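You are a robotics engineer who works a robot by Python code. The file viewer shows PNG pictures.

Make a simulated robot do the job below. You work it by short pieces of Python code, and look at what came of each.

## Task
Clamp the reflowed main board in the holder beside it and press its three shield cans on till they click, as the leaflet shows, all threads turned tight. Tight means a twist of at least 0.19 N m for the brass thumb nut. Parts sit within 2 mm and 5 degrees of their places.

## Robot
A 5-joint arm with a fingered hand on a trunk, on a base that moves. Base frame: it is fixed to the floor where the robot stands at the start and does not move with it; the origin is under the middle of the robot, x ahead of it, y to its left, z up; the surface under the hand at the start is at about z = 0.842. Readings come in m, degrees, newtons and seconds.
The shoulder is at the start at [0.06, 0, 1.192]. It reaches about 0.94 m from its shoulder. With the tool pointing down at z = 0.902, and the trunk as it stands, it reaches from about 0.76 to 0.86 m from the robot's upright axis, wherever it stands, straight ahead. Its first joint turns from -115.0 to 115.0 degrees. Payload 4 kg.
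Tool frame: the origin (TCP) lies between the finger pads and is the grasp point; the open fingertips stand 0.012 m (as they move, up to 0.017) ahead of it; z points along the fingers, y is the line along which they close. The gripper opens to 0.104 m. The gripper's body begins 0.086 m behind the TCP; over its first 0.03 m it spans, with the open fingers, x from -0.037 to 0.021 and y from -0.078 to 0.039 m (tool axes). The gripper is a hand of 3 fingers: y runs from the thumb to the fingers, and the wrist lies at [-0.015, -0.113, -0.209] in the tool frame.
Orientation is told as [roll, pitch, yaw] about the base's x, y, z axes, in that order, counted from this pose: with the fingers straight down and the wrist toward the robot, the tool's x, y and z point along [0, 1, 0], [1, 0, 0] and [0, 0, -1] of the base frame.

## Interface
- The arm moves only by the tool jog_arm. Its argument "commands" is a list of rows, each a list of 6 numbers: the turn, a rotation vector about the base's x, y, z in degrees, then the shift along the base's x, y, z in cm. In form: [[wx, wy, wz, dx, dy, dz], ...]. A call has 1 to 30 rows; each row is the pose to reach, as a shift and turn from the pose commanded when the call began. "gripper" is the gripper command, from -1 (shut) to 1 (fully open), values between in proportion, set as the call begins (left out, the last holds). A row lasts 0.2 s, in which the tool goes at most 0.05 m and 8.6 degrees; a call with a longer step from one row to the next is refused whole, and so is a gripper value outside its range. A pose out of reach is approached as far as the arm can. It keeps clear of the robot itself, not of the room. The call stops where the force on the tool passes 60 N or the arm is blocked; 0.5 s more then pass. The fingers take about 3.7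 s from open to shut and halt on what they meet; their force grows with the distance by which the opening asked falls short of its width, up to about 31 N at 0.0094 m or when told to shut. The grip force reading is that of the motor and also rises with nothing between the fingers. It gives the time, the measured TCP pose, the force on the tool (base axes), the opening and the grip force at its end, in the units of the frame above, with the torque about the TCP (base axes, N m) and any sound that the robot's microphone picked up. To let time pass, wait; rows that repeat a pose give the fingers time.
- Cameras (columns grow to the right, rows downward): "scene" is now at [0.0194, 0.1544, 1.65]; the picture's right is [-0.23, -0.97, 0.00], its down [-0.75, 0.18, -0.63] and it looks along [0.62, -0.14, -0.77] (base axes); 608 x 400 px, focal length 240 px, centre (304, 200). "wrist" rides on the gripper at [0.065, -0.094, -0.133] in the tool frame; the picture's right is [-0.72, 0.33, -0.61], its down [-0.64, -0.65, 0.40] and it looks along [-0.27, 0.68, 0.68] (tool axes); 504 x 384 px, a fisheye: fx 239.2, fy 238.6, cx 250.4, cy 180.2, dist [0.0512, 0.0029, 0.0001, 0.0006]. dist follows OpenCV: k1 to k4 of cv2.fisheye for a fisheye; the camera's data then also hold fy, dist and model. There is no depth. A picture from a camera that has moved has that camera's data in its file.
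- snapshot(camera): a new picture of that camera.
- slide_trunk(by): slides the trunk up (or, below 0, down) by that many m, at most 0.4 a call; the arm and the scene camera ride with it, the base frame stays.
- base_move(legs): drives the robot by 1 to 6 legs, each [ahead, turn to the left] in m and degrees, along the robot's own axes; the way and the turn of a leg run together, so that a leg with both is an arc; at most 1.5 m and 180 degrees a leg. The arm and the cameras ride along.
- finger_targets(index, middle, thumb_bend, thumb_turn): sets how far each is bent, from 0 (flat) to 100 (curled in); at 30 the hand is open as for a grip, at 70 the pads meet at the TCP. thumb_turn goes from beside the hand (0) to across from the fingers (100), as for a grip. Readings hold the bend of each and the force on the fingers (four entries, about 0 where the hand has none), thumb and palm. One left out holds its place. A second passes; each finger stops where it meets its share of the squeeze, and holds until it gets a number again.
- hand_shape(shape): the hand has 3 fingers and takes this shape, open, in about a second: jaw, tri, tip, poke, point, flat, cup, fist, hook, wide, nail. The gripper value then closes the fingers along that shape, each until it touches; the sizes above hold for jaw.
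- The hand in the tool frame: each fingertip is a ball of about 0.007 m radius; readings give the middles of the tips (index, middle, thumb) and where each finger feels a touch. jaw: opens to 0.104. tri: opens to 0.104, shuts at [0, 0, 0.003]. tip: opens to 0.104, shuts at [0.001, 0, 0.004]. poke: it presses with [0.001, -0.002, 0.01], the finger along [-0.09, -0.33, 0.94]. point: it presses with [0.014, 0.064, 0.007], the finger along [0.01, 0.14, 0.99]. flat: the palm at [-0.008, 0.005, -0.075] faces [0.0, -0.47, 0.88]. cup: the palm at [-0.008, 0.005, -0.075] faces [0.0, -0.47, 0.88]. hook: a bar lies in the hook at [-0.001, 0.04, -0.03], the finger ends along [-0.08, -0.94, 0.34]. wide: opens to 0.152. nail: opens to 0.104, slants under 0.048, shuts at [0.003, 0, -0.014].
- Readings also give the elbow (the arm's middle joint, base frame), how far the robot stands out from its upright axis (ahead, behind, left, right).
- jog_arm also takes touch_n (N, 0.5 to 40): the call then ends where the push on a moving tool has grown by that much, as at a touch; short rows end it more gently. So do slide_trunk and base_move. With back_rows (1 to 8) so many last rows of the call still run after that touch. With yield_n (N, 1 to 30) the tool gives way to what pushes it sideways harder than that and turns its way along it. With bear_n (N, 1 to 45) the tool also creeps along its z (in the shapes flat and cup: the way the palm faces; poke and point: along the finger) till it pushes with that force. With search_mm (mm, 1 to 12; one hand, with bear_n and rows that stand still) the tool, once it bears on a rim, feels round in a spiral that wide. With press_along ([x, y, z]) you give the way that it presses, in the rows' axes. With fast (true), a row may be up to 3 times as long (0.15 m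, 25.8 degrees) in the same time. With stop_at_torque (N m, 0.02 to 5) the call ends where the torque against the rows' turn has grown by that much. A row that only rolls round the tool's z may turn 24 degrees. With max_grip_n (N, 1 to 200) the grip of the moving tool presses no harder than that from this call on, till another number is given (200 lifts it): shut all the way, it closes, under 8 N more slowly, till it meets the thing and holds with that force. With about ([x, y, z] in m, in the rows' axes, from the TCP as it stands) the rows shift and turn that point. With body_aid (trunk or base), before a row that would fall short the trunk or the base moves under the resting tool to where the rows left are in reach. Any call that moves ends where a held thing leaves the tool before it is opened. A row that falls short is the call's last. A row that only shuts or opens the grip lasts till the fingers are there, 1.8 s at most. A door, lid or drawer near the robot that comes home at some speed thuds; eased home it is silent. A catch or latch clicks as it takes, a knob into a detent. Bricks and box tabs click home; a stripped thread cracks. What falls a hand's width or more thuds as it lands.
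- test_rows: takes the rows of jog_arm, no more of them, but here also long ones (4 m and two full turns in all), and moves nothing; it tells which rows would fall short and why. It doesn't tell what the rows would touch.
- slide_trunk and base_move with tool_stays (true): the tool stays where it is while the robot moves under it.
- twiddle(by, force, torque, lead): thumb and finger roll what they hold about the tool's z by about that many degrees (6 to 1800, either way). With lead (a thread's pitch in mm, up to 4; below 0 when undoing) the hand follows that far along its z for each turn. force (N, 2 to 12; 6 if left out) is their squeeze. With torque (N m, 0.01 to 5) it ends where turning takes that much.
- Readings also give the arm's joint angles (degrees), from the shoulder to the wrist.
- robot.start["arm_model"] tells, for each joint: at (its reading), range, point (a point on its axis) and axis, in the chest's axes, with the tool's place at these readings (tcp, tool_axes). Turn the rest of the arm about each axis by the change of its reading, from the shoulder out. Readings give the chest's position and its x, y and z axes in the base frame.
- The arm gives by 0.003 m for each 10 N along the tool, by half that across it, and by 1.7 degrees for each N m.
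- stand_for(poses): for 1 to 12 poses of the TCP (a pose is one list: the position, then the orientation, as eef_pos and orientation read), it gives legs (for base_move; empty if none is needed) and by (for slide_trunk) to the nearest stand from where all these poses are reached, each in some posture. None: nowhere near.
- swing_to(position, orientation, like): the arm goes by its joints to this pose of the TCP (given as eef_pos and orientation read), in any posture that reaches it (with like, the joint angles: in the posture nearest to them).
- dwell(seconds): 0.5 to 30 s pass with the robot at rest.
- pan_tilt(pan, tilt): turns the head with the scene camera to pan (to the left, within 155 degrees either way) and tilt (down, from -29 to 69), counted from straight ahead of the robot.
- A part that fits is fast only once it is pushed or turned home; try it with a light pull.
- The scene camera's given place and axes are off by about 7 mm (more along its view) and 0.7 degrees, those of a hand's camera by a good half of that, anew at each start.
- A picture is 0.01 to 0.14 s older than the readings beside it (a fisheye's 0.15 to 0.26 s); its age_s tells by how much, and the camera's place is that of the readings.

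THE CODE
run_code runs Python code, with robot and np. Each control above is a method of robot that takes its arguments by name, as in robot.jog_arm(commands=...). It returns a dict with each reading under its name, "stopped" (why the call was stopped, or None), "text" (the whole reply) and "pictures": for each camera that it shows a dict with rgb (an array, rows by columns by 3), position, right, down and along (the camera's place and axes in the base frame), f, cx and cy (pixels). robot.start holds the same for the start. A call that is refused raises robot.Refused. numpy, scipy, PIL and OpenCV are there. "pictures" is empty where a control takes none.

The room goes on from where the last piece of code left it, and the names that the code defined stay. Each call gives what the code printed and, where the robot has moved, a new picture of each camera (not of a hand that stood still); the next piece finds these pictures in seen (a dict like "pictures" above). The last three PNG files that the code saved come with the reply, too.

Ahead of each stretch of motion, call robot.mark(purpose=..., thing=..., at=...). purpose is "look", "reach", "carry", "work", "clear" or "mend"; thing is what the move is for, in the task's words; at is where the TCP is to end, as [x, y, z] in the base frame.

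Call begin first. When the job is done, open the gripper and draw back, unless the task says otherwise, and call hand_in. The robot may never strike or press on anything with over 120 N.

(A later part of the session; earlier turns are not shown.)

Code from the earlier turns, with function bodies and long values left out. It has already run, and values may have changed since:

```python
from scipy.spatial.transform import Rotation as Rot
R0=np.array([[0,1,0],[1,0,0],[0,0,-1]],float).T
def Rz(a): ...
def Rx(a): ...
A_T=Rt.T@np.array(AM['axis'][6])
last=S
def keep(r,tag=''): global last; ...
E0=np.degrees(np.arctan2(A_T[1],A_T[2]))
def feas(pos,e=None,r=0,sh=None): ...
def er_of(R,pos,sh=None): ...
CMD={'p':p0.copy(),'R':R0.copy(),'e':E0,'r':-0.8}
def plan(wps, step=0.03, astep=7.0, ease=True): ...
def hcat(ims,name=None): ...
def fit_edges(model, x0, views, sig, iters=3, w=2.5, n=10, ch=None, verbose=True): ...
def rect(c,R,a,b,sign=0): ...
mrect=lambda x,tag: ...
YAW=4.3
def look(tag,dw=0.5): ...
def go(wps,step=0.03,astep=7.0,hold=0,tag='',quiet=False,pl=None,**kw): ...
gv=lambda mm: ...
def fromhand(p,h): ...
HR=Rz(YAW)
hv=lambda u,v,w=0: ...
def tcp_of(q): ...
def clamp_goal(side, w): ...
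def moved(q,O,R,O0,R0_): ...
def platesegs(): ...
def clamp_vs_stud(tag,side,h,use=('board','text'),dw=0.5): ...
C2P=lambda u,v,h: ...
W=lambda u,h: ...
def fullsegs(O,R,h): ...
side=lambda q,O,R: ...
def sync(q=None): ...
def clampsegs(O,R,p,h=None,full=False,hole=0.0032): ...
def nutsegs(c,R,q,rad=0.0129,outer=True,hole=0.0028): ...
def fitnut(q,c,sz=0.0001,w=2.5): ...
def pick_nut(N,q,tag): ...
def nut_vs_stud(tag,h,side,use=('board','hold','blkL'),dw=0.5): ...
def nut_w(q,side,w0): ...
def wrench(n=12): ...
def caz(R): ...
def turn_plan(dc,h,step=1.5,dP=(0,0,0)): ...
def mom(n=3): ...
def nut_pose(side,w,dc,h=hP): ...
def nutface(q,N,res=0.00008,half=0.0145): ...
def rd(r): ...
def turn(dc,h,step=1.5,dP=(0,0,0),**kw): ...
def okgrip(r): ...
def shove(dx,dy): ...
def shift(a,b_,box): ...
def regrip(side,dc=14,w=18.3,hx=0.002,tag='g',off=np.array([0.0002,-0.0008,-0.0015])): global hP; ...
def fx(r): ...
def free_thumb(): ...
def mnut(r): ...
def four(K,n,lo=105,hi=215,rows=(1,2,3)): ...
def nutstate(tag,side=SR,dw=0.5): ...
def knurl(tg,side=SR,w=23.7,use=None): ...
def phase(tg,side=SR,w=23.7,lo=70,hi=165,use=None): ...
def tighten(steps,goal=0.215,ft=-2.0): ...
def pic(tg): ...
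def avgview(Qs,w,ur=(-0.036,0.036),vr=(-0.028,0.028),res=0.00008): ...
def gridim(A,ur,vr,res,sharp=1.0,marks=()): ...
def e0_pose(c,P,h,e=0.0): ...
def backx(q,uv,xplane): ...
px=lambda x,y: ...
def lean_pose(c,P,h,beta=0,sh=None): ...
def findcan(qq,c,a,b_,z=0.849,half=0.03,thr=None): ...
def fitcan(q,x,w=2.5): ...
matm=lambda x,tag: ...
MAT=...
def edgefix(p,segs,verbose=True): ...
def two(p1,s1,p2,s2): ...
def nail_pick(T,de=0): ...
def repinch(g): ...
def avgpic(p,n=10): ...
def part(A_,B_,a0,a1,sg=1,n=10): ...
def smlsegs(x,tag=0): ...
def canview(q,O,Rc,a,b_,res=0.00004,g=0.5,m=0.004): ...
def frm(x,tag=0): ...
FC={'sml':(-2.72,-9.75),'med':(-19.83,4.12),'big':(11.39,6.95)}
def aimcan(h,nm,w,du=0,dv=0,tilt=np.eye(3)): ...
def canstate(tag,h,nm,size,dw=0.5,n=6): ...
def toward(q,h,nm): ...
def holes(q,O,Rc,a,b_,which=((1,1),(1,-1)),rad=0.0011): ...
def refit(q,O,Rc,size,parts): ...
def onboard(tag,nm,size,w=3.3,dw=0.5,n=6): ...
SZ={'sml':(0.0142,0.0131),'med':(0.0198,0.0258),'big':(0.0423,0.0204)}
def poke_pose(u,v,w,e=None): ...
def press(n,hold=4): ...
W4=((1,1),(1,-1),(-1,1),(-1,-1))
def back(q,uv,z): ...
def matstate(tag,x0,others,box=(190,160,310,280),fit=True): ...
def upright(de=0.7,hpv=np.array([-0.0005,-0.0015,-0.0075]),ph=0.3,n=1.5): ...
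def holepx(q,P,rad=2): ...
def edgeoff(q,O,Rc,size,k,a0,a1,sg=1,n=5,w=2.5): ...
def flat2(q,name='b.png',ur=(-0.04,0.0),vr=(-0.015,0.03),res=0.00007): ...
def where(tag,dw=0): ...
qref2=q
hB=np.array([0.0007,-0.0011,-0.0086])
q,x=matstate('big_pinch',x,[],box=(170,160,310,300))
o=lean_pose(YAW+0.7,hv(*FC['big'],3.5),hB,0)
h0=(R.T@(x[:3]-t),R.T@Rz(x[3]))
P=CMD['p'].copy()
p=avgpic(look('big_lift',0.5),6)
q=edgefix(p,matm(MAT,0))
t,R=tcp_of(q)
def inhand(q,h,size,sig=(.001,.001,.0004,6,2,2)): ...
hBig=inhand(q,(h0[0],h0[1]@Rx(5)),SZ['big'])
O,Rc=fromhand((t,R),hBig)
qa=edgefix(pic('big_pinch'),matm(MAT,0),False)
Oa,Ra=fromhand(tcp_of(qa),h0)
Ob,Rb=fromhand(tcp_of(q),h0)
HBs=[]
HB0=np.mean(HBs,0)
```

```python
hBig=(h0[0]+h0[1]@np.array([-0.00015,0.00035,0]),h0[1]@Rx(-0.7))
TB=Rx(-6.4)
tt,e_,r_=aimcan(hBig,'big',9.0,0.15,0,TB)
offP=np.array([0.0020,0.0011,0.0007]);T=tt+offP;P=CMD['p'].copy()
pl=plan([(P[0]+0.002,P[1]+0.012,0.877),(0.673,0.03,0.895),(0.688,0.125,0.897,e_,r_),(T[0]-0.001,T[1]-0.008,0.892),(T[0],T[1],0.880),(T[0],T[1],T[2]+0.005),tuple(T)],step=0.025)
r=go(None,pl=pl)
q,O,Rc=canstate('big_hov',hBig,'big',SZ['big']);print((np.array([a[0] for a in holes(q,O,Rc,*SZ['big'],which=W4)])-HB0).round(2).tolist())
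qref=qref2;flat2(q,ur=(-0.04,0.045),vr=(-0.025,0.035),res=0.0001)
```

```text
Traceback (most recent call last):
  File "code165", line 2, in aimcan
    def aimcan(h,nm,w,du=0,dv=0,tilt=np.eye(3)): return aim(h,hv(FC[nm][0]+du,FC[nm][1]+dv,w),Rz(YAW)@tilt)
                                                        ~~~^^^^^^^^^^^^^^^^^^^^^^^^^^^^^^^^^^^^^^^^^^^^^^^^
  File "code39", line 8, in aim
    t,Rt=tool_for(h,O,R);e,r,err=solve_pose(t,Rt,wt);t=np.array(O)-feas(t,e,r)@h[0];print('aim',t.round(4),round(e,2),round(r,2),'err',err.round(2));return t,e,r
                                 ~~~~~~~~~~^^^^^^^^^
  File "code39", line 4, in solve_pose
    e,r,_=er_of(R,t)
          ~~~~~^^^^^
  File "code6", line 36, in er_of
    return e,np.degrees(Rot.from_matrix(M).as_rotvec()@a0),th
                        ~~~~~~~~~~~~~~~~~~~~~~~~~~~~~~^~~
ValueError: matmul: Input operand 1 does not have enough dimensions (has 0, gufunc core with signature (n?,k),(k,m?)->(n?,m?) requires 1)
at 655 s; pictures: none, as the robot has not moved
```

```python
import linecache
src=''.join(linecache.getlines(er_of.__code__.co_filename));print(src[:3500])
import types
used={}
def names(c):
    s=set(c.co_names)
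    for k_ in c.co_consts:
        if isinstance(k_,types.CodeType): s|=names(k_)
    return s
for n_,f_ in list(globals().items()):
    if isinstance(f_,types.FunctionType) and f_.__code__.co_filename.startswith('code'):
        for g_ in names(f_.__code__)&{'a0','a1','ax','h0','k','x0','y0','d','o','T','P','O','t','R','x','tg','xx','qq','p','q','r','src','pl','W3','W4','TB','where','press','back'}: used.setdefault(g_,[]).append(n_)
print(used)
```

```text
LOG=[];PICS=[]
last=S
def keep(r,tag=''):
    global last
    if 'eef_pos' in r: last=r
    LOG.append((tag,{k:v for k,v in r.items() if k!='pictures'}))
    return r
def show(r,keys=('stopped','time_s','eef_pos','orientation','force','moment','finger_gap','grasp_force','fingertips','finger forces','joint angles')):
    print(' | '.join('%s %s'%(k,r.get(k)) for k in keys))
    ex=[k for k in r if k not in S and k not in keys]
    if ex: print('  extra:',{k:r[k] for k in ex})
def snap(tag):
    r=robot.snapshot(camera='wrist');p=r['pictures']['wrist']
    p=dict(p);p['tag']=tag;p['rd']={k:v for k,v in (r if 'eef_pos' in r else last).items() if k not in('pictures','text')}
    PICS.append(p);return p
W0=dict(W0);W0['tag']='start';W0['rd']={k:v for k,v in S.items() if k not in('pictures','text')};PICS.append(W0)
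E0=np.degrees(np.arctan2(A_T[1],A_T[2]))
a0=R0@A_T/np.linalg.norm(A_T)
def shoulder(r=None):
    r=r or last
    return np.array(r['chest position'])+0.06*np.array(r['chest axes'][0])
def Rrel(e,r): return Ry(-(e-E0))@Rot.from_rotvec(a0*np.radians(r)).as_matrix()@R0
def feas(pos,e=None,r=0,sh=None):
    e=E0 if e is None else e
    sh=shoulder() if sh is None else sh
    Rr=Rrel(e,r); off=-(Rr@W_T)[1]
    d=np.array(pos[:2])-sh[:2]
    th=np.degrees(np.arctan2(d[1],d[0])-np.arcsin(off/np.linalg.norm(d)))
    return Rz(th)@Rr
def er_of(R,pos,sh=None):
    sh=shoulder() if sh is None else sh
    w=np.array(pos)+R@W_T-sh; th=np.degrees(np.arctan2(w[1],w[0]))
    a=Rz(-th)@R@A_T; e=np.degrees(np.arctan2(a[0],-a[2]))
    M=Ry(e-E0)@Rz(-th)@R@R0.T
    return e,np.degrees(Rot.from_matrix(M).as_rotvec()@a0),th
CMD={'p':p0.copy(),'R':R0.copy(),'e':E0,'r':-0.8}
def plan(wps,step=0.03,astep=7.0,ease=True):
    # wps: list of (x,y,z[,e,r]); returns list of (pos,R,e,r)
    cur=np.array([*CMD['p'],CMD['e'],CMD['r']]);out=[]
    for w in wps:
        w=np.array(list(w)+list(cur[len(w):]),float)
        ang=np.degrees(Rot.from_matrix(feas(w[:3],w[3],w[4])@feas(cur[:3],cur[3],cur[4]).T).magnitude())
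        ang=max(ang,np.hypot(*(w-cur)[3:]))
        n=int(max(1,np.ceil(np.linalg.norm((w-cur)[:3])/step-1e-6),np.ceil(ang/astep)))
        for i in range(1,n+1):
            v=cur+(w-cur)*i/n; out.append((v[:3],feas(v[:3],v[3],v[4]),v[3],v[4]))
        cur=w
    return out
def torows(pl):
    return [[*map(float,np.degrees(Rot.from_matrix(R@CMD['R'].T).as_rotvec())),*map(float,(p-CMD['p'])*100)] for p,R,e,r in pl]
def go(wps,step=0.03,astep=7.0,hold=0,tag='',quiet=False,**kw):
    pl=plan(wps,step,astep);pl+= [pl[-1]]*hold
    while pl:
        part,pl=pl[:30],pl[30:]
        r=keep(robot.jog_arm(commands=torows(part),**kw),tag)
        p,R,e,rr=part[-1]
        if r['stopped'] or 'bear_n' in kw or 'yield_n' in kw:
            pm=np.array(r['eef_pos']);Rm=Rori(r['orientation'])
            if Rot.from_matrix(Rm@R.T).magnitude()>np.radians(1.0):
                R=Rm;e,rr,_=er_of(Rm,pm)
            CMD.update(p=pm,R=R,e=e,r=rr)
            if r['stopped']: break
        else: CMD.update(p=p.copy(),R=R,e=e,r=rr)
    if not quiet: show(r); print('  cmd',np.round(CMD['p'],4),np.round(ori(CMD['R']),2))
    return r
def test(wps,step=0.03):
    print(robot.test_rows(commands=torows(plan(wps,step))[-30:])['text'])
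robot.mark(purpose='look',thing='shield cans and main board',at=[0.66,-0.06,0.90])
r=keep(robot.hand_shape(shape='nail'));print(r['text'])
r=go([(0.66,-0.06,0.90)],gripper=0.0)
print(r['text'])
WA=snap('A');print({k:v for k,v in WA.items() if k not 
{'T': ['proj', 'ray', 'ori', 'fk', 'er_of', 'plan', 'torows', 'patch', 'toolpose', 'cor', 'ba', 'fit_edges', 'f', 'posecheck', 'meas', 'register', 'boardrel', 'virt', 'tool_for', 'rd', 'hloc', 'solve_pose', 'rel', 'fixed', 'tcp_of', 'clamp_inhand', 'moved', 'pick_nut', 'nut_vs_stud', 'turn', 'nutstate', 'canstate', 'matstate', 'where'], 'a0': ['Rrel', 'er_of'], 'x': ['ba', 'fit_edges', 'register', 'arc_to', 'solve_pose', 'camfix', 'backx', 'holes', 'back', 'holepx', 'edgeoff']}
at 655 s; pictures: none, as the robot has not moved
```

```python
a0=R0@A_T/np.linalg.norm(A_T)
assert np.allclose(feas(CMD['p'],CMD['e'],CMD['r']),CMD['R'],atol=0.003),(feas(CMD['p'],CMD['e'],CMD['r']),CMD['R'])
tt,e_,r_=aimcan(hBig,'big',9.0,0.15,0,TB)
offP=np.array([0.0020,0.0011,0.0007]);T=tt+offP;P=CMD['p'].copy()
assert abs(T[0]-0.694)<0.005 and abs(T[1]-0.178)<0.005 and abs(r_)<5
pl=plan([(P[0]+0.002,P[1]+0.012,0.877),(0.673,0.03,0.895),(0.688,0.125,0.897,e_,r_),(T[0]-0.001,T[1]-0.008,0.892),(T[0],T[1],0.880),(T[0],T[1],T[2]+0.005),tuple(T)],step=0.025)
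r=go(None,pl=pl)
q,O,Rc=canstate('big_hov',hBig,'big',SZ['big']);print((np.array([a[0] for a in holes(q,O,Rc,*SZ['big'],which=W4)])-HB0).round(2).tolist())
qref=qref2;flat2(q,ur=(-0.04,0.045),vr=(-0.025,0.035),res=0.0001)
```

```text
aim [0.6925 0.1769 0.8633] 36.98 1.04 err [-0.05 -0.01 -0.04]
stopped None | time_s 657.7 | eef_pos [0.694, 0.1774, 0.8633] | orientation [0.7, -0.1, 4.9] | force [-0.5, 0.2, 1.1] | moment [0.0, 0.02, 0.0] | finger_gap 0.0344 | grasp_force 5.1 | fingertips [[0.0018, 0.0248, -0.0131], [-0.0085, -0.0028, -0.0574], [0.001, -0.0269, -0.0135]] | finger forces [3.9, 0.0, 0.0, 0.0, 3.9, 0.0]
  extra: {'touch': [[-0.0016, 0.0207, -0.0075], None, [-0.0025, -0.0218, -0.0058]]}
  cmd [0.6945 0.178  0.864 ] [0.63 0.02 5.08] meas [0.6946 0.1775 0.8629]
big_hov n 10 rms 0.21 [ 0.12 -0.05 -0.03  0.25  0.44 -1.42]
can in holder [12.32  6.62  8.07] frame (11.39, 6.95) rot [-6.3 -0.1 -0.1] F [0.12, 0.16, -0.31] [3.9, 0.0, 0.0, 0.0, 3.9, 0.0] [[-0.0022, 0.0192, -0.0071], None, [-0.0017, -0.022, -0.0061]]
[[-1.28, -0.04], [-1.1, 0.05], [-0.98, -0.2], [-0.65, 0.28]]
at 658 s; pictures: scene, wrist, a.png, b.png
```

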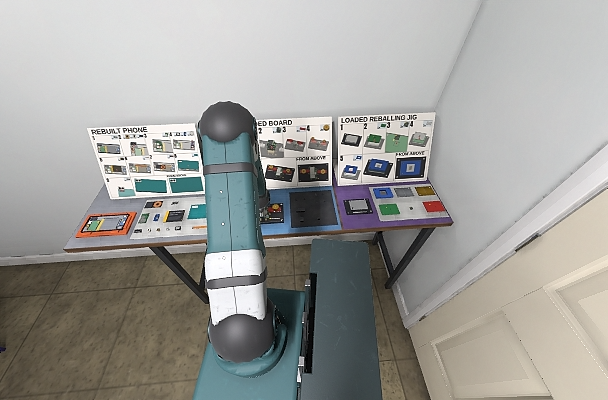

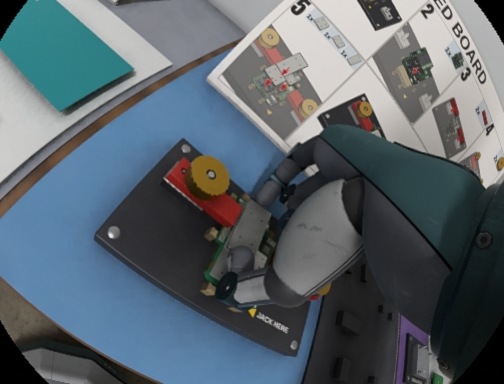

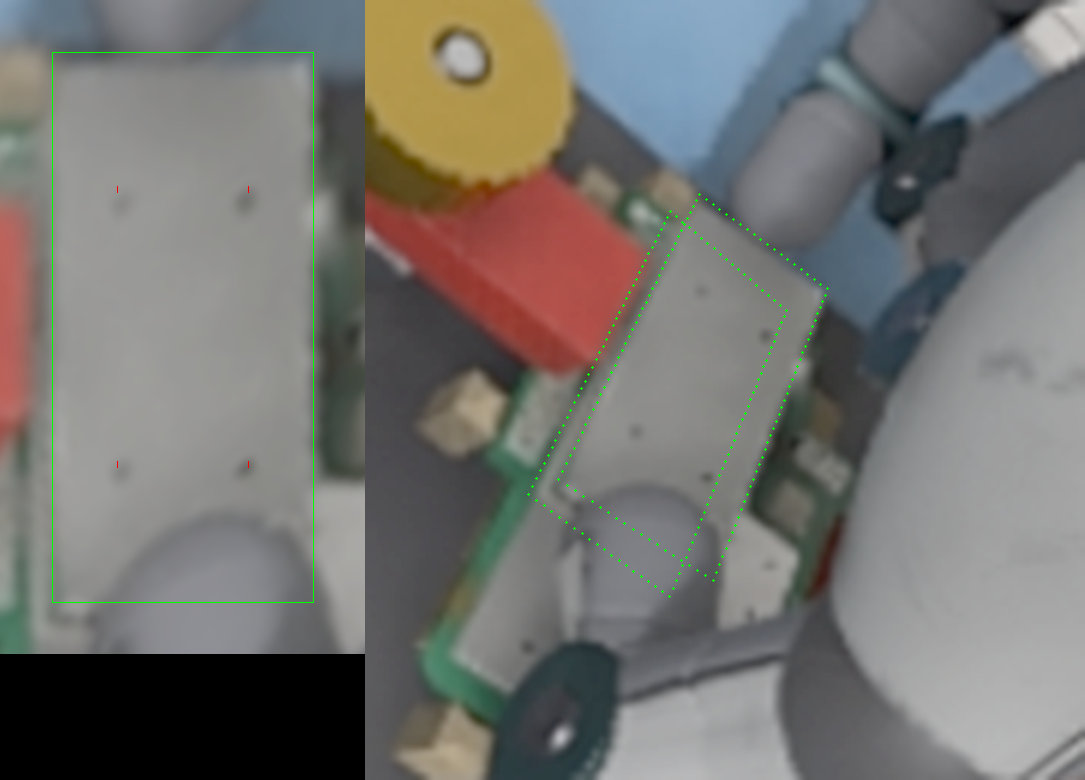

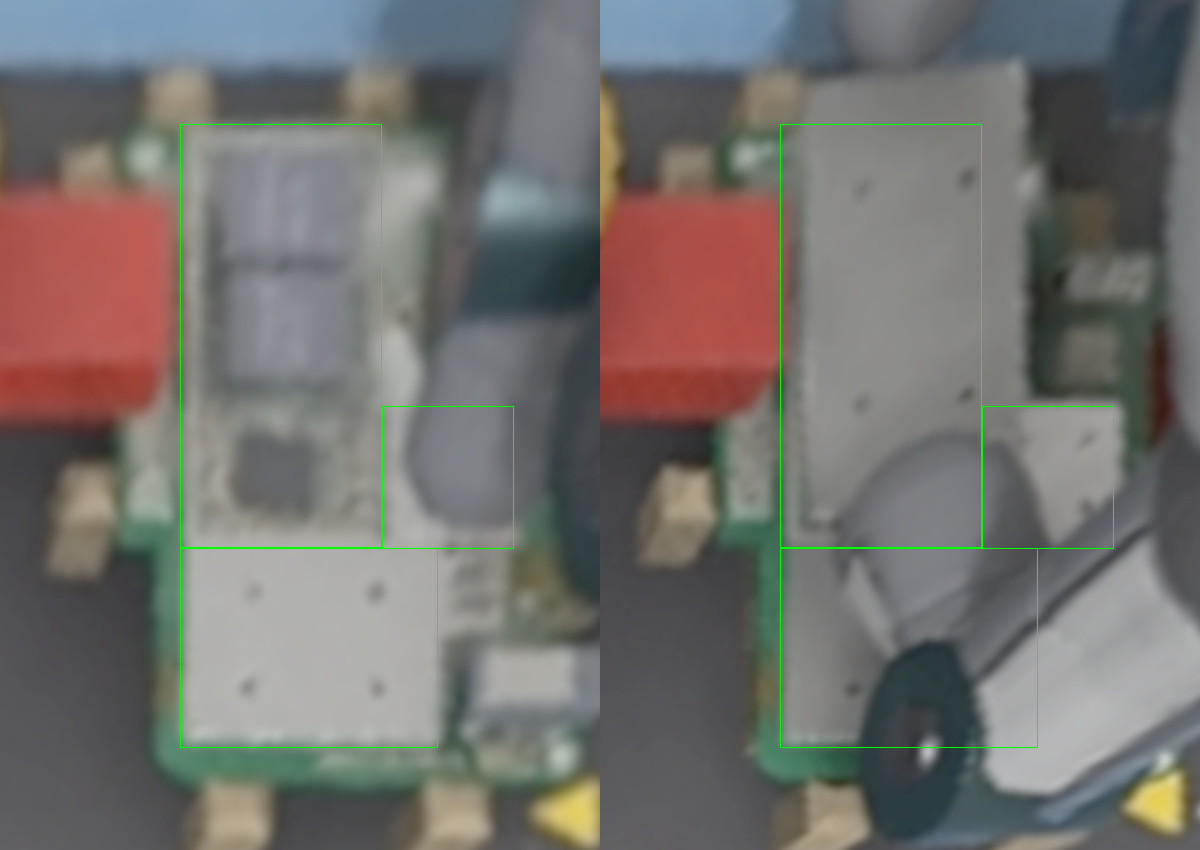

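```python
hBig2=(hBig[0]+hBig[1]@np.array([-0.0004,-0.0003,-0.0008]),hBig[1])
d=HR@np.array([-0.0004,0.0001,0]);P=CMD['p']+d
r=go(None,pl=two(P-[0,0,0.001],0.001,P-[0,0,0.0028],0.00045),touch_n=2)
def bigstate(tag):
    q,O,Rc=canstate(tag,hBig2,'big',SZ['big']);print((np.array([a[0] for a in holes(q,O,Rc,*SZ['big'],which=W4)])-HB0).round(2).tolist())
    print('sml',holes(q,hv(*FC['sml'],2.45),Rz(YAW),*SZ['sml'],which=((1,-1),(-1,-1))),'med',holes(q,hv(*FC['med'],2.45),Rz(YAW),*SZ['med'],which=((-1,1),)))
    flat2(q,ur=(-0.04,0.045),vr=(-0.025,0.035),res=0.0001);return q,O,Rc
q,O,Rc=bigstate('big_low')
```

```text
stopped None | time_s 659.6 | eef_pos [0.6928, 0.1774, 0.8623] | orientation [0.7, -0.1, 4.9] | force [0.7, 0.1, 1.4] | moment [0.02, 0.06, 0.01] | finger_gap 0.0347 | grasp_force 4.6 | fingertips [[0.0018, 0.0248, -0.0131], [-0.0085, -0.0028, -0.0574], [0.001, -0.0269, -0.0135]] | finger forces [5.3, 0.0, 0.0, 0.1, 5.2, 0.1]
  extra: {'touch': [[-0.0023, 0.0202, -0.0081], None, [-0.0018, -0.022, -0.0063]]}
  cmd [0.6941 0.1781 0.8612] [0.63 0.02 5.08] meas [0.6925 0.1778 0.8608]
big_low n 11 rms 0.39 [ 0.01 -0.01  0.01 -0.45  0.65 -0.99]
can in holder [10.58  6.38  5.58] frame (11.39, 6.95) rot [-6.2 -0.  -0.1] F [1.22, -0.16, 1.65] [5.4, 0.0, 0.1, 0.1, 5.2, 0.0] [[-0.002, 0.0197, -0.0084], None, [-0.0023, -0.0217, -0.0055]]
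[[-0.68, 0.0], [-0.08, 0.01], [0.31, -0.51], [0.27, 0.24]]
sml [([0.25, -0.78], 29), ([0.53, -0.32], 21)] med [([0.49, 0.87], -14)]
at 660 s; pictures: scene, wrist, a.png, b.png
```

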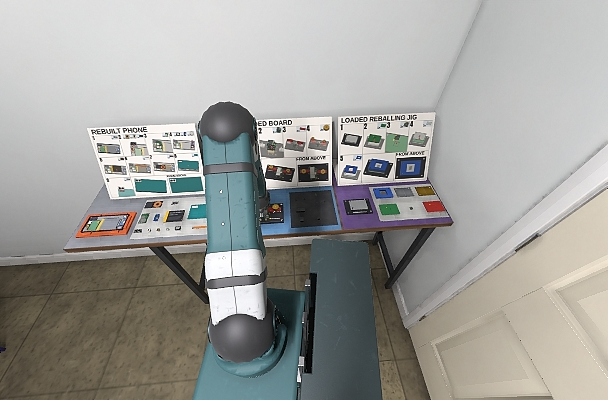

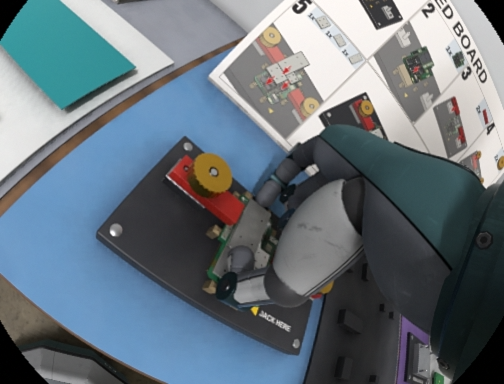

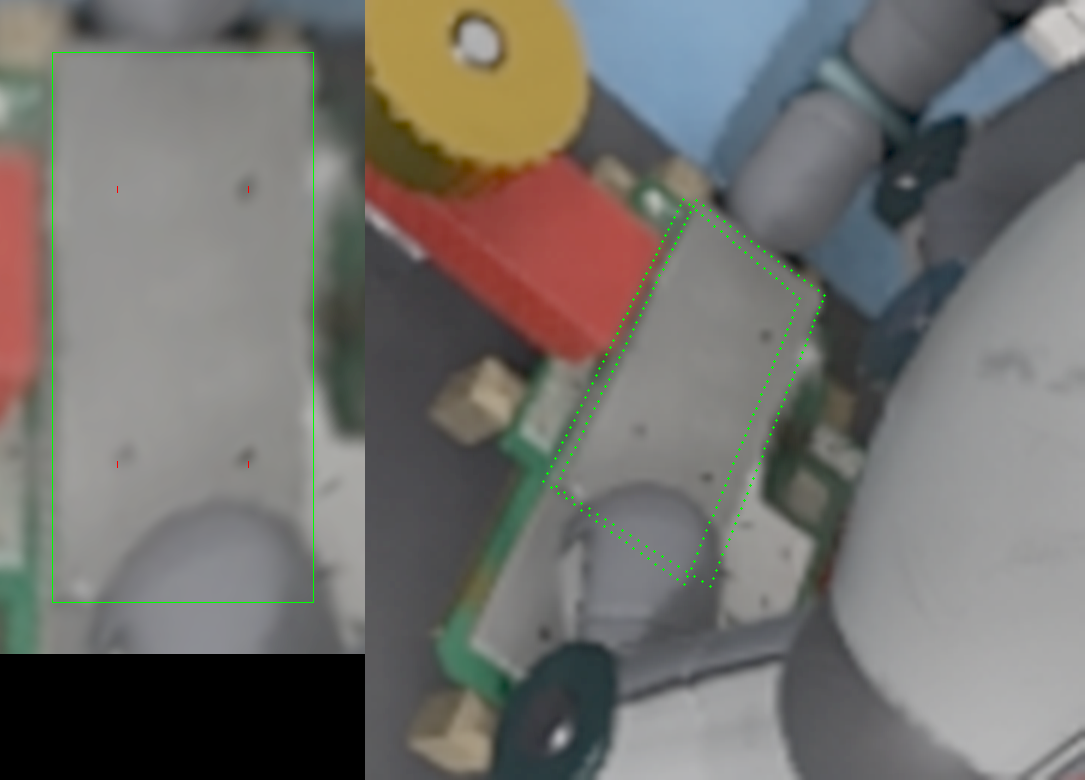

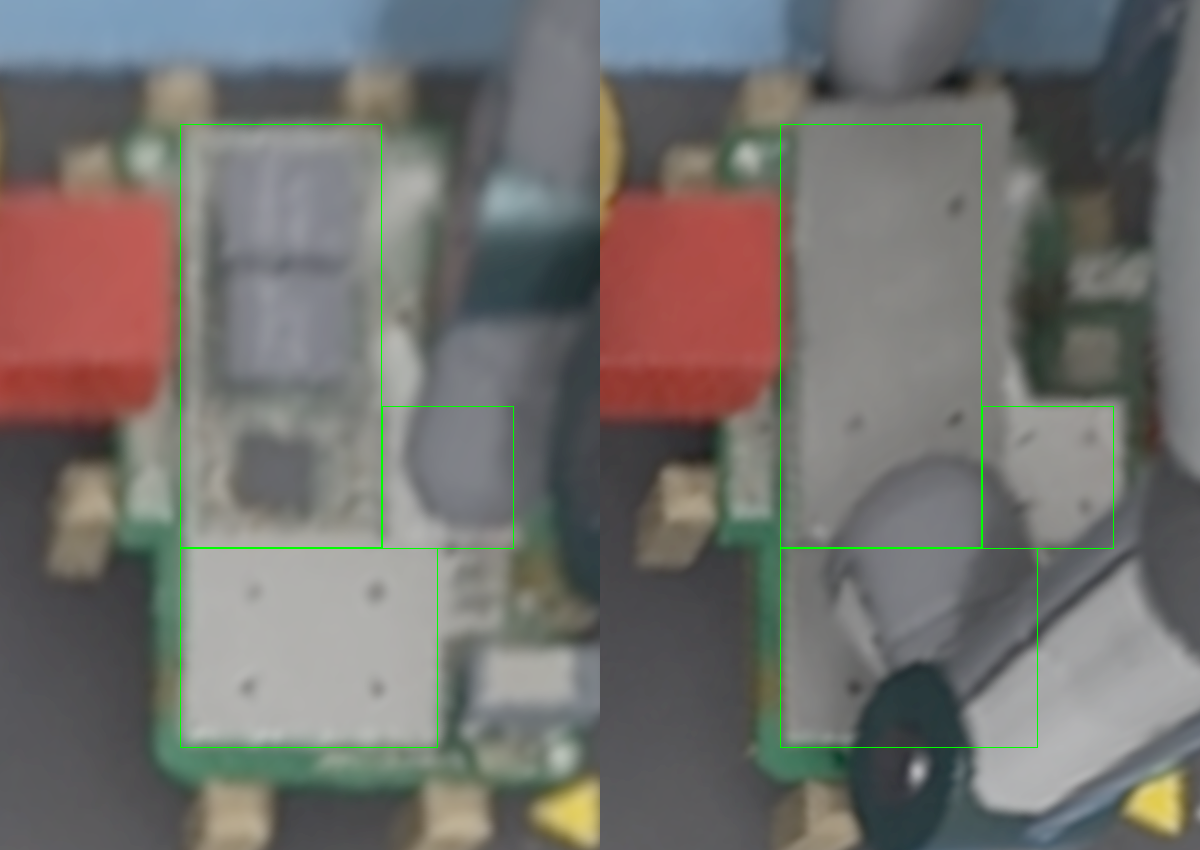

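```python
P0=CMD['p']+HR@np.array([0.0001,0.00045,0])
r=go([tuple(P0)])
q,O,Rc=bigstate('big_low2')
```

```text
stopped None | time_s 660.4 | eef_pos [0.6927, 0.1774, 0.8622] | orientation [0.7, 0.0, 4.9] | force [1.3, 0.2, 1.0] | moment [0.0, 0.06, 0.06] | finger_gap 0.0347 | grasp_force 5.0 | fingertips [[0.0018, 0.0248, -0.0131], [-0.0085, -0.0028, -0.0574], [0.001, -0.0269, -0.0135]] | finger forces [5.5, 0.0, 0.1, 0.1, 5.3, 0.0]
  extra: {'touch': [[-0.0021, 0.0198, -0.0084], None, [-0.0017, -0.0227, -0.0061]]}
  cmd [0.6942 0.1785 0.8612] [0.63 0.02 5.14] meas [0.6932 0.1779 0.8614]
big_low2 n 11 rms 0.38 [ 0.   -0.01 -0.   -0.48  0.63 -1.05]
can in holder [10.51  6.35  5.49] frame (11.39, 6.95) rot [-6.2 -0.  -0.2] F [1.46, 0.1, 1.86] [5.5, 0.0, 0.0, 0.1, 5.2, 0.0] [[-0.0017, 0.0196, -0.0081], None, [-0.002, -0.0227, -0.0052]]
[[-0.6, 0.03], [-0.03, -0.03], [0.42, -0.49], [0.33, 0.25]]
sml [([0.24, -0.75], 43), ([0.6, -0.38], 27)] med [([0.45, 0.75], -11)]
at 661 s; pictures: scene, wrist, a.png, b.png
```

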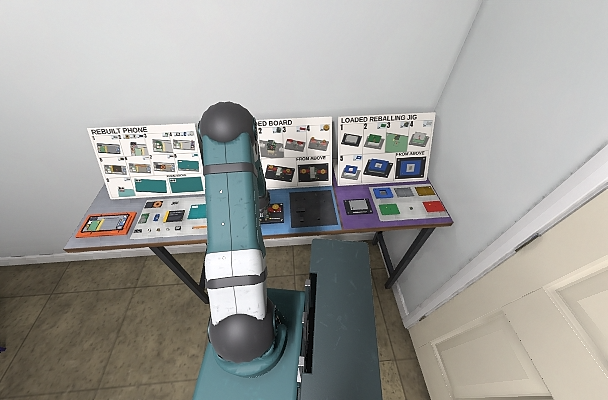

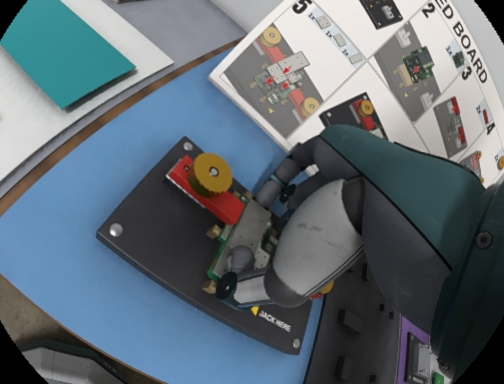

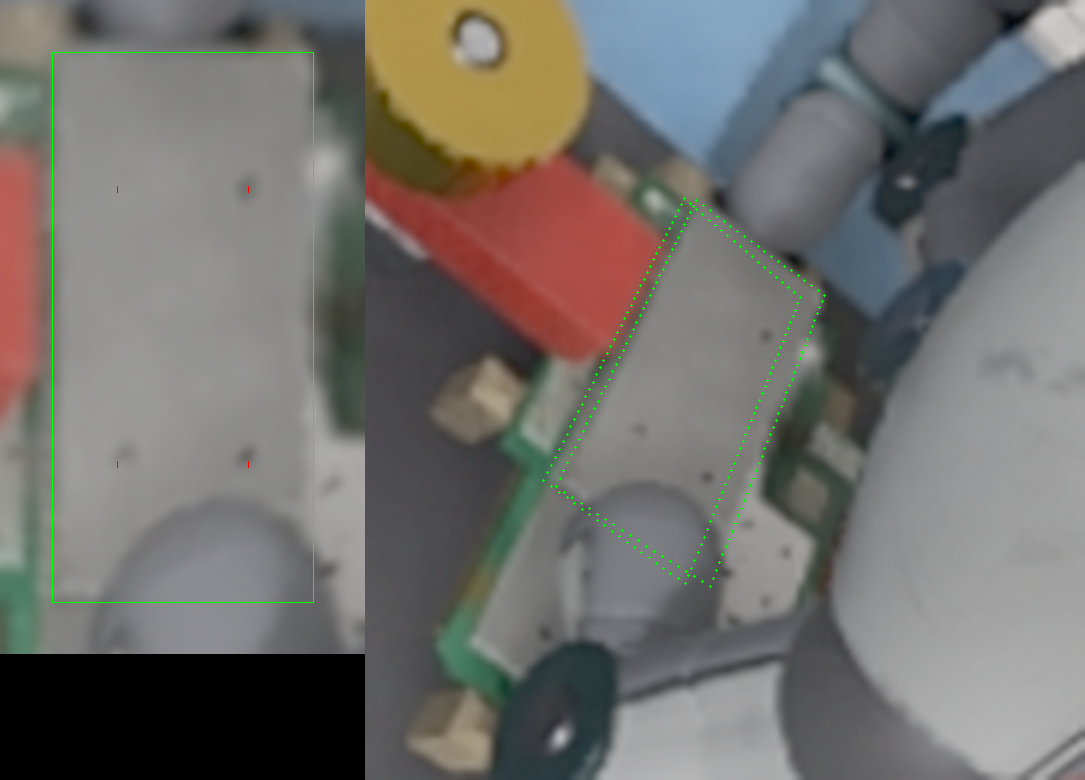

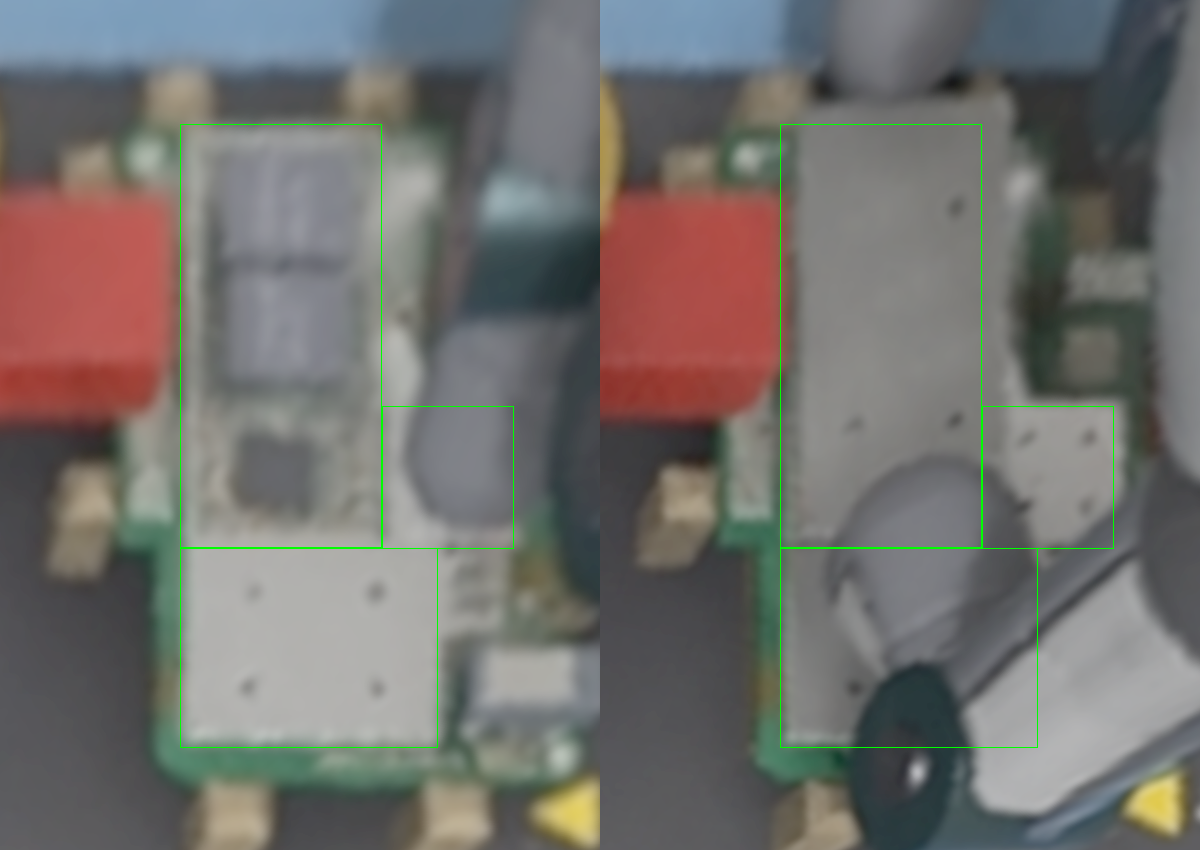

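```python
P0=CMD['p']+HR@np.array([0.0002,0.0003,0.0001])
robot.mark(purpose='clear',thing='big shield can',at=[float(P0[0]),float(P0[1]),0.905])
r=go([tuple(P0)],hold=2,gripper=gv(42))
if r['stopped']: CMD['p']=P0.copy()
def bigon(tag,w=3.5):
    q,O,Rc=onboard(tag,'big',SZ['big'],w=w);print((np.array([a[0] for a in holes(q,O,Rc,*SZ['big'],which=W4)])-HB0).round(2).tolist(),last['finger forces'],last.get('touch'),last['finger_gap'])
    print('sml',holes(q,hv(*FC['sml'],2.45),Rz(YAW),*SZ['sml'],which=W4),'med',holes(q,hv(*FC['med'],2.45),Rz(YAW),*SZ['med'],which=W4))
    flat2(q,ur=(-0.04,0.045),vr=(-0.025,0.035),res=0.0001);return q
q=bigon('big_rel')
```

```text
stopped None | time_s 662.2 | eef_pos [0.6916, 0.1794, 0.8613] | orientation [0.7, 0.0, 4.9] | force [0.1, -0.6, 1.4] | moment [0.02, 0.04, 0.05] | finger_gap 0.0418 | grasp_force 0.1 | fingertips [[0.0019, 0.0279, -0.012], [-0.0085, -0.0028, -0.0574], [0.001, -0.031, -0.0142]] | finger forces [0.0, 0.0, 0.1, 0.2, 1.6, 0.0]
  extra: {'mean force': [-0.01, -0.1, 0.8], 'touch': [None, None, [-0.0022, -0.0256, -0.0053]]}
  cmd [0.6943 0.1788 0.8613] [0.63 0.02 5.17] meas [0.6927 0.1792 0.8612]
big_rel n 11 rms 0.38 [ 0.11 -0.05 -0.05  1.74  0.28 -1.71]
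[[0.38, -0.57], [0.29, -0.74], [0.3, -0.7], [0.31, -0.52]] [0.0, 0.1, 0.0, 0.1, 1.3, 0.0] [None, None, [-0.0028, -0.0254, -0.0066]] 0.0418
sml [([0.14, -1.16], 51), ([0.1, -0.49], 47), ([0.67, -0.94], 50), ([0.56, -0.78], 33)] med [([-0.5, -0.07], 27), ([-0.44, 0.11], 8), ([0.4, -0.14], 20), ([0.92, -0.58], -29)]
at 663 s; pictures: scene, wrist, a.png, b.png
```

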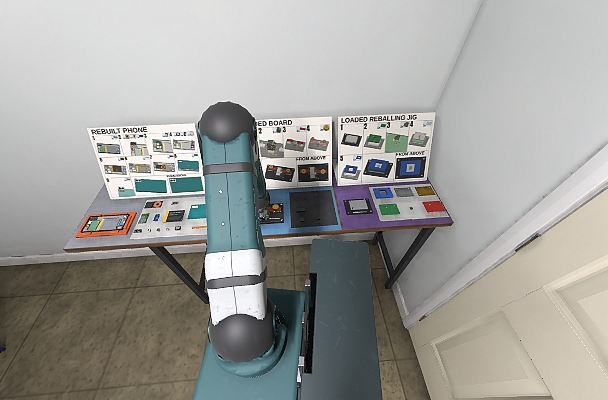

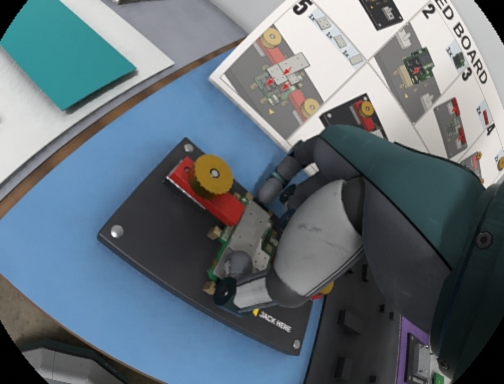

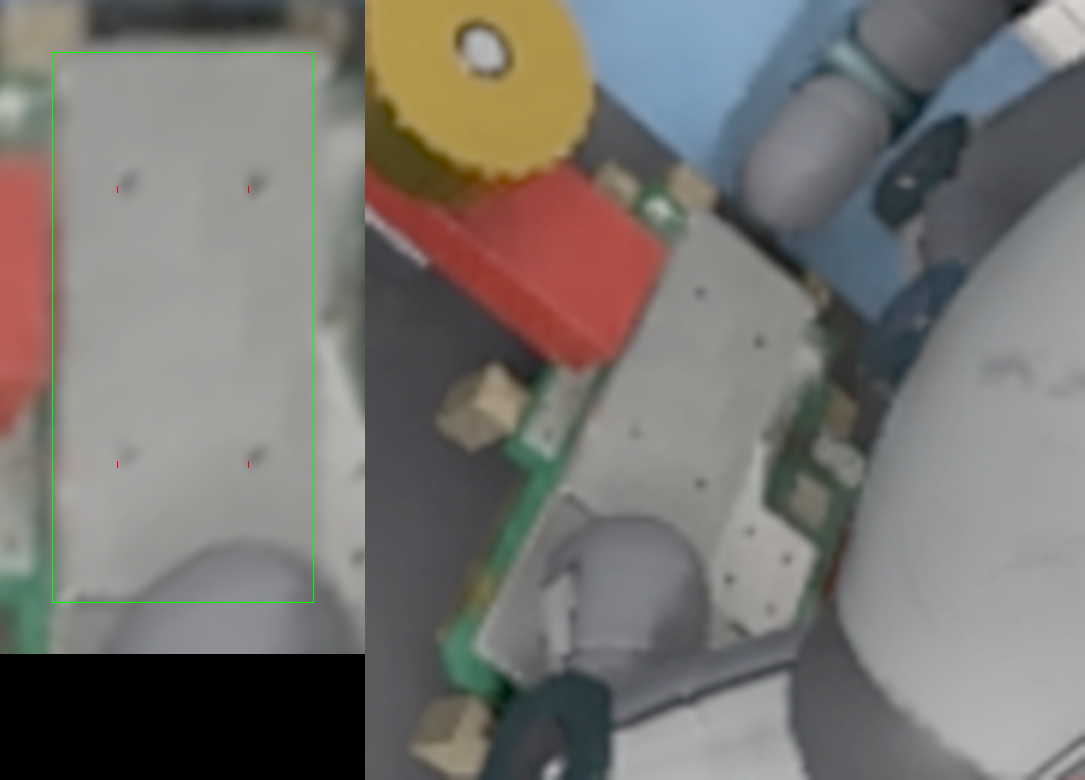

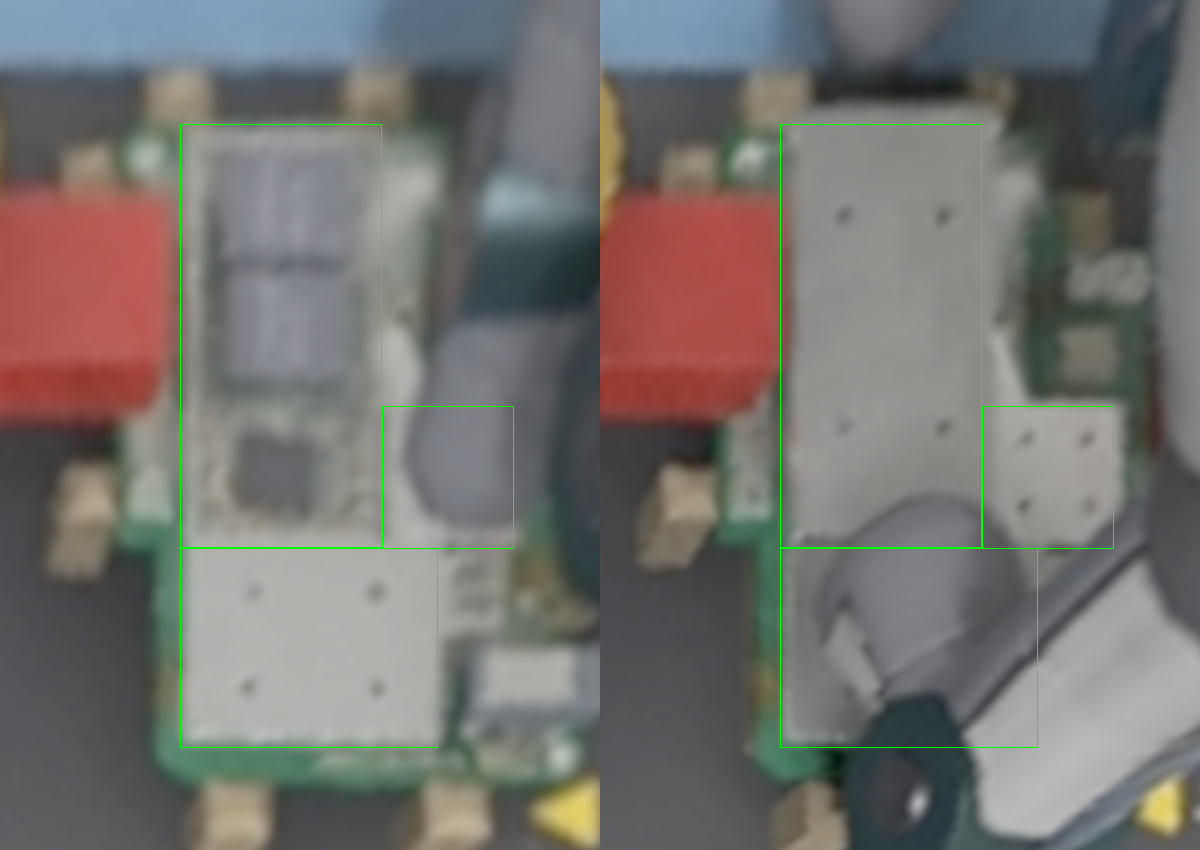

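```python
offK=np.array([0.0022,0.0010,0.0])
T=poke_pose(FC['big'][0]+0.2,FC['big'][1]-0.2,3.5)+offK;P=CMD['p'].copy()
r=go(None,pl=two(P+[0,0,0.005],0.0025,(T[0],T[1],0.900,E0,0),0.015))
q=bigon('big_on');print(CMD['p']-tcp_of(q)[0])
```

```text
stopped None | time_s 664.2 | eef_pos [0.688, 0.1742, 0.8993] | orientation [0.2, 0.0, 5.3] | force [-0.7, -0.5, 0.2] | moment [0.0, -0.01, -0.04] | finger_gap 0.0429 | grasp_force 0.0 | fingertips [[0.001, 0.0288, -0.0138], [-0.0088, -0.0033, -0.0475], [0.001, -0.029, -0.0151]] | finger forces [0.1, 0.0, 0.0, 0.0, 0.1, 0.0]
  cmd [0.6902 0.1744 0.9   ] [0.   0.   5.62] meas [0.6884 0.1744 0.8985]
big_on n 9 rms 0.38 [-0.01 -0.01 -0.08 -0.16  0.22 -0.  ]
[[0.95, 0.77], [-1.18, 0.54], [0.38, -0.49], [0.57, -0.35]] [0.1, 0.0, 0.0, 0.1, 0.0, 0.0] None 0.0433
sml [([0.58, 1.9], 50), ([0.12, 1.53], 25), ([0.57, -0.84], 27), ([0.42, 0.1], -26)] med [([0.64, -0.5], 36), ([0.42, -0.29], 49), ([1.02, -0.66], 45), ([0.85, -0.22], 48)]
[0.00280716 0.00073518 0.00187267]
at 665 s; pictures: scene, wrist, a.png, b.png
```

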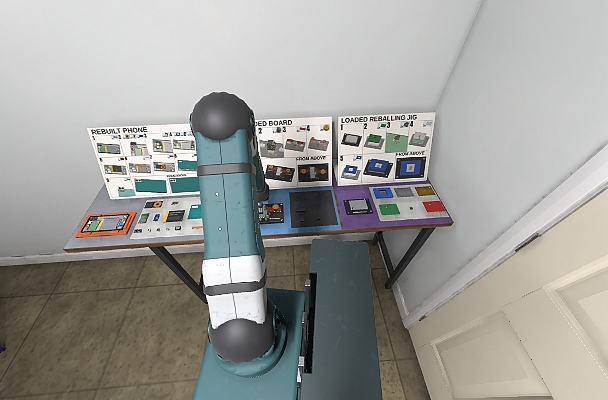

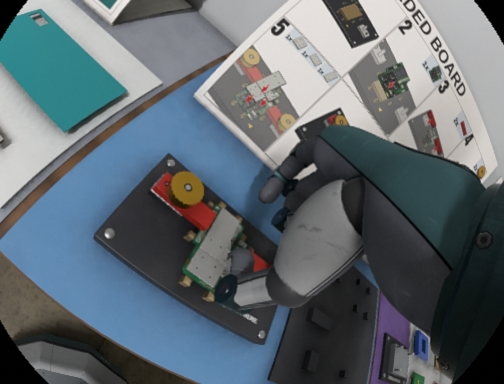

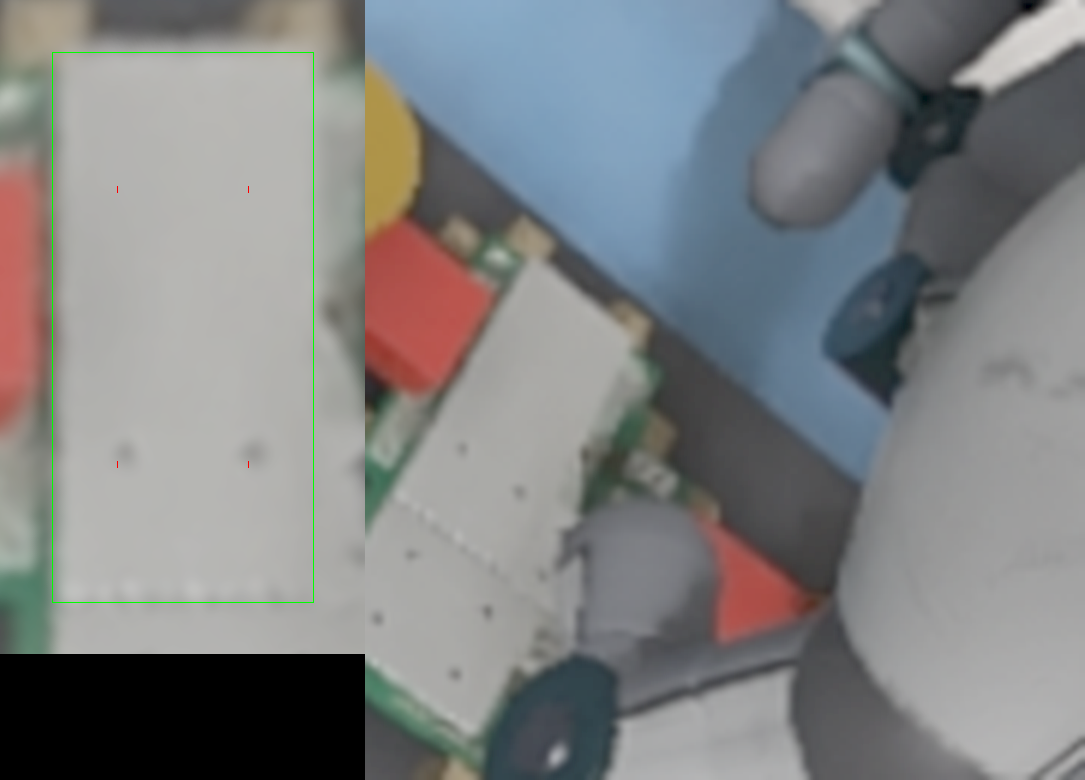

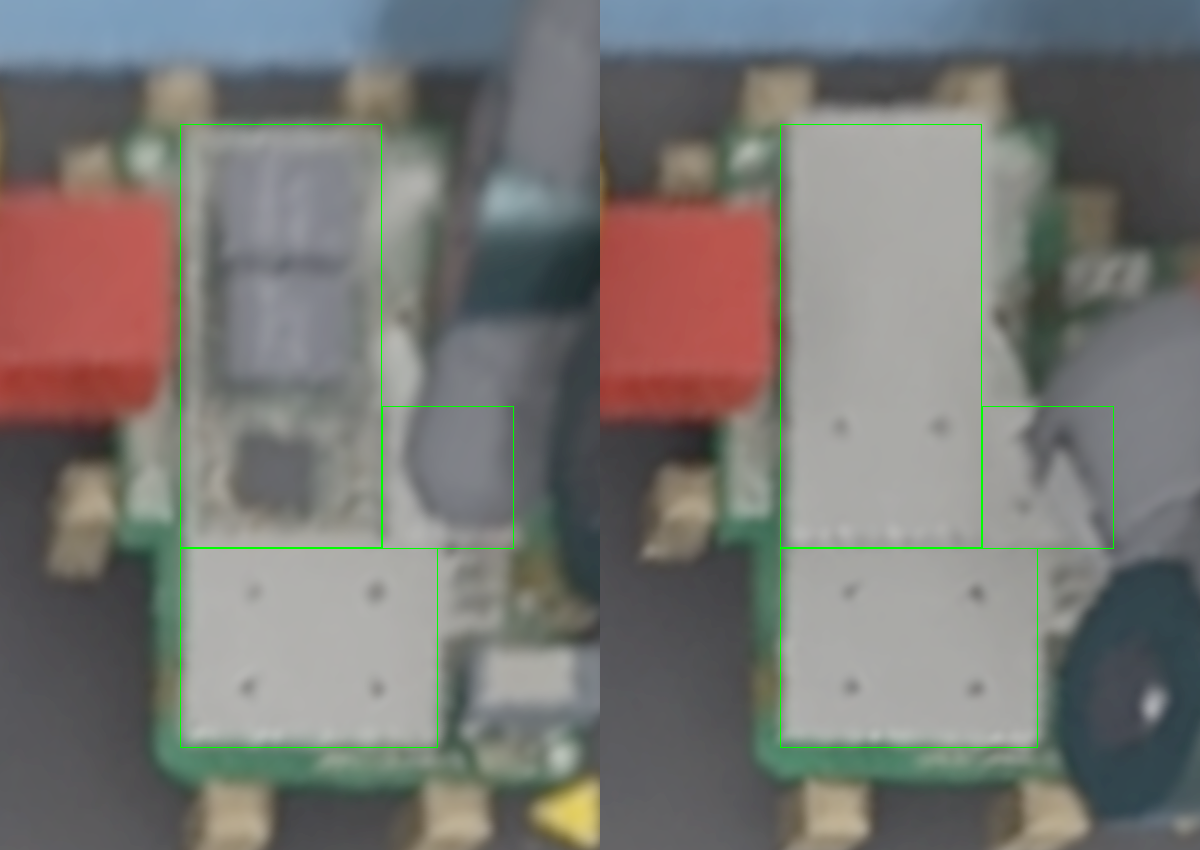

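```python
offK=np.array([0.0025,0.0008,0.0015])
T=poke_pose(FC['big'][0]+0.3,FC['big'][1]-0.2,3.5)+offK
robot.mark(purpose='work',thing='big shield can',at=[float(v) for v in T])
r=keep(robot.hand_shape(shape='poke'),'shape')
r=go(None,pl=two(T+[0,0,0.003],0.007,T-[0,0,0.003],0.0006),touch_n=2.5)
q=where('bpress0')
r=press(8,hold=3);q=where('bpress1')
```

```text
stopped stopped in row 13: the force on the tool changed by as much as was asked; the commanded pose now lies on the row's line, as far along as the tool got | time_s 669.7 | eef_pos [0.6878, 0.1751, 0.8776] | orientation [0.2, 0.0, 5.3] | force [0.6, -0.3, -0.1] | moment [0.02, 0.02, 0.0] | finger_gap 0.0 | grasp_force 0.1 | fingertips [[0.0028, 0.0011, 0.003], [-0.0088, -0.0036, -0.0467], [0.0067, -0.0044, -0.0407]] | finger forces [0.4, 0.1, 0.0, 0.0, 0.0, 0.1]
  extra: {'touch': [[0.0043, 0.0039, 0.0112], None, None], 'heard': 'snap'}
  cmd [0.6906 0.1742 0.878 ] [0.   0.   5.59] meas [0.6888 0.1747 0.878 ]
bpress0 n 13 rms 0.35 [-0.02 -0.01 -0.11  1.14  1.85 -1.09]
finger at [11.76  6.74  3.02] off [ 0.0025  0.0008 -0.0001]
time_s: 671.0
eef_pos: [0.6906, 0.1735, 0.8769]
orientation: [0.2, -0.1, 5.3]
force: [0.4, -1.1, 11.0]
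mean force: [1.34, -0.71, 8.52]
moment: [-0.01, 0.0, 0.0]
finger_gap: 0.0
grasp_force: 0.0
bend: [72.0, 93.0, 100.0, 100.0]
finger forces: [9.7, 0.0, 0.0, 0.0, 0.1, 0.1]
fingertips: [[0.0019, -0.001, 0.0011], [-0.0088, -0.0036, -0.0467], [0.0067, -0.0044, -0.0407]]
touch: [[0.0051, 0.0009, 0.0095], -, -]
bpress1 n 13 rms 0.28 [-0.02 -0.01 -0.14  0.05 -0.5  -0.13]
finger at [13.34  6.7   2.26] off [ 0.001   0.0007 -0.0007]
at 671 s; pictures: scene, wrist
```

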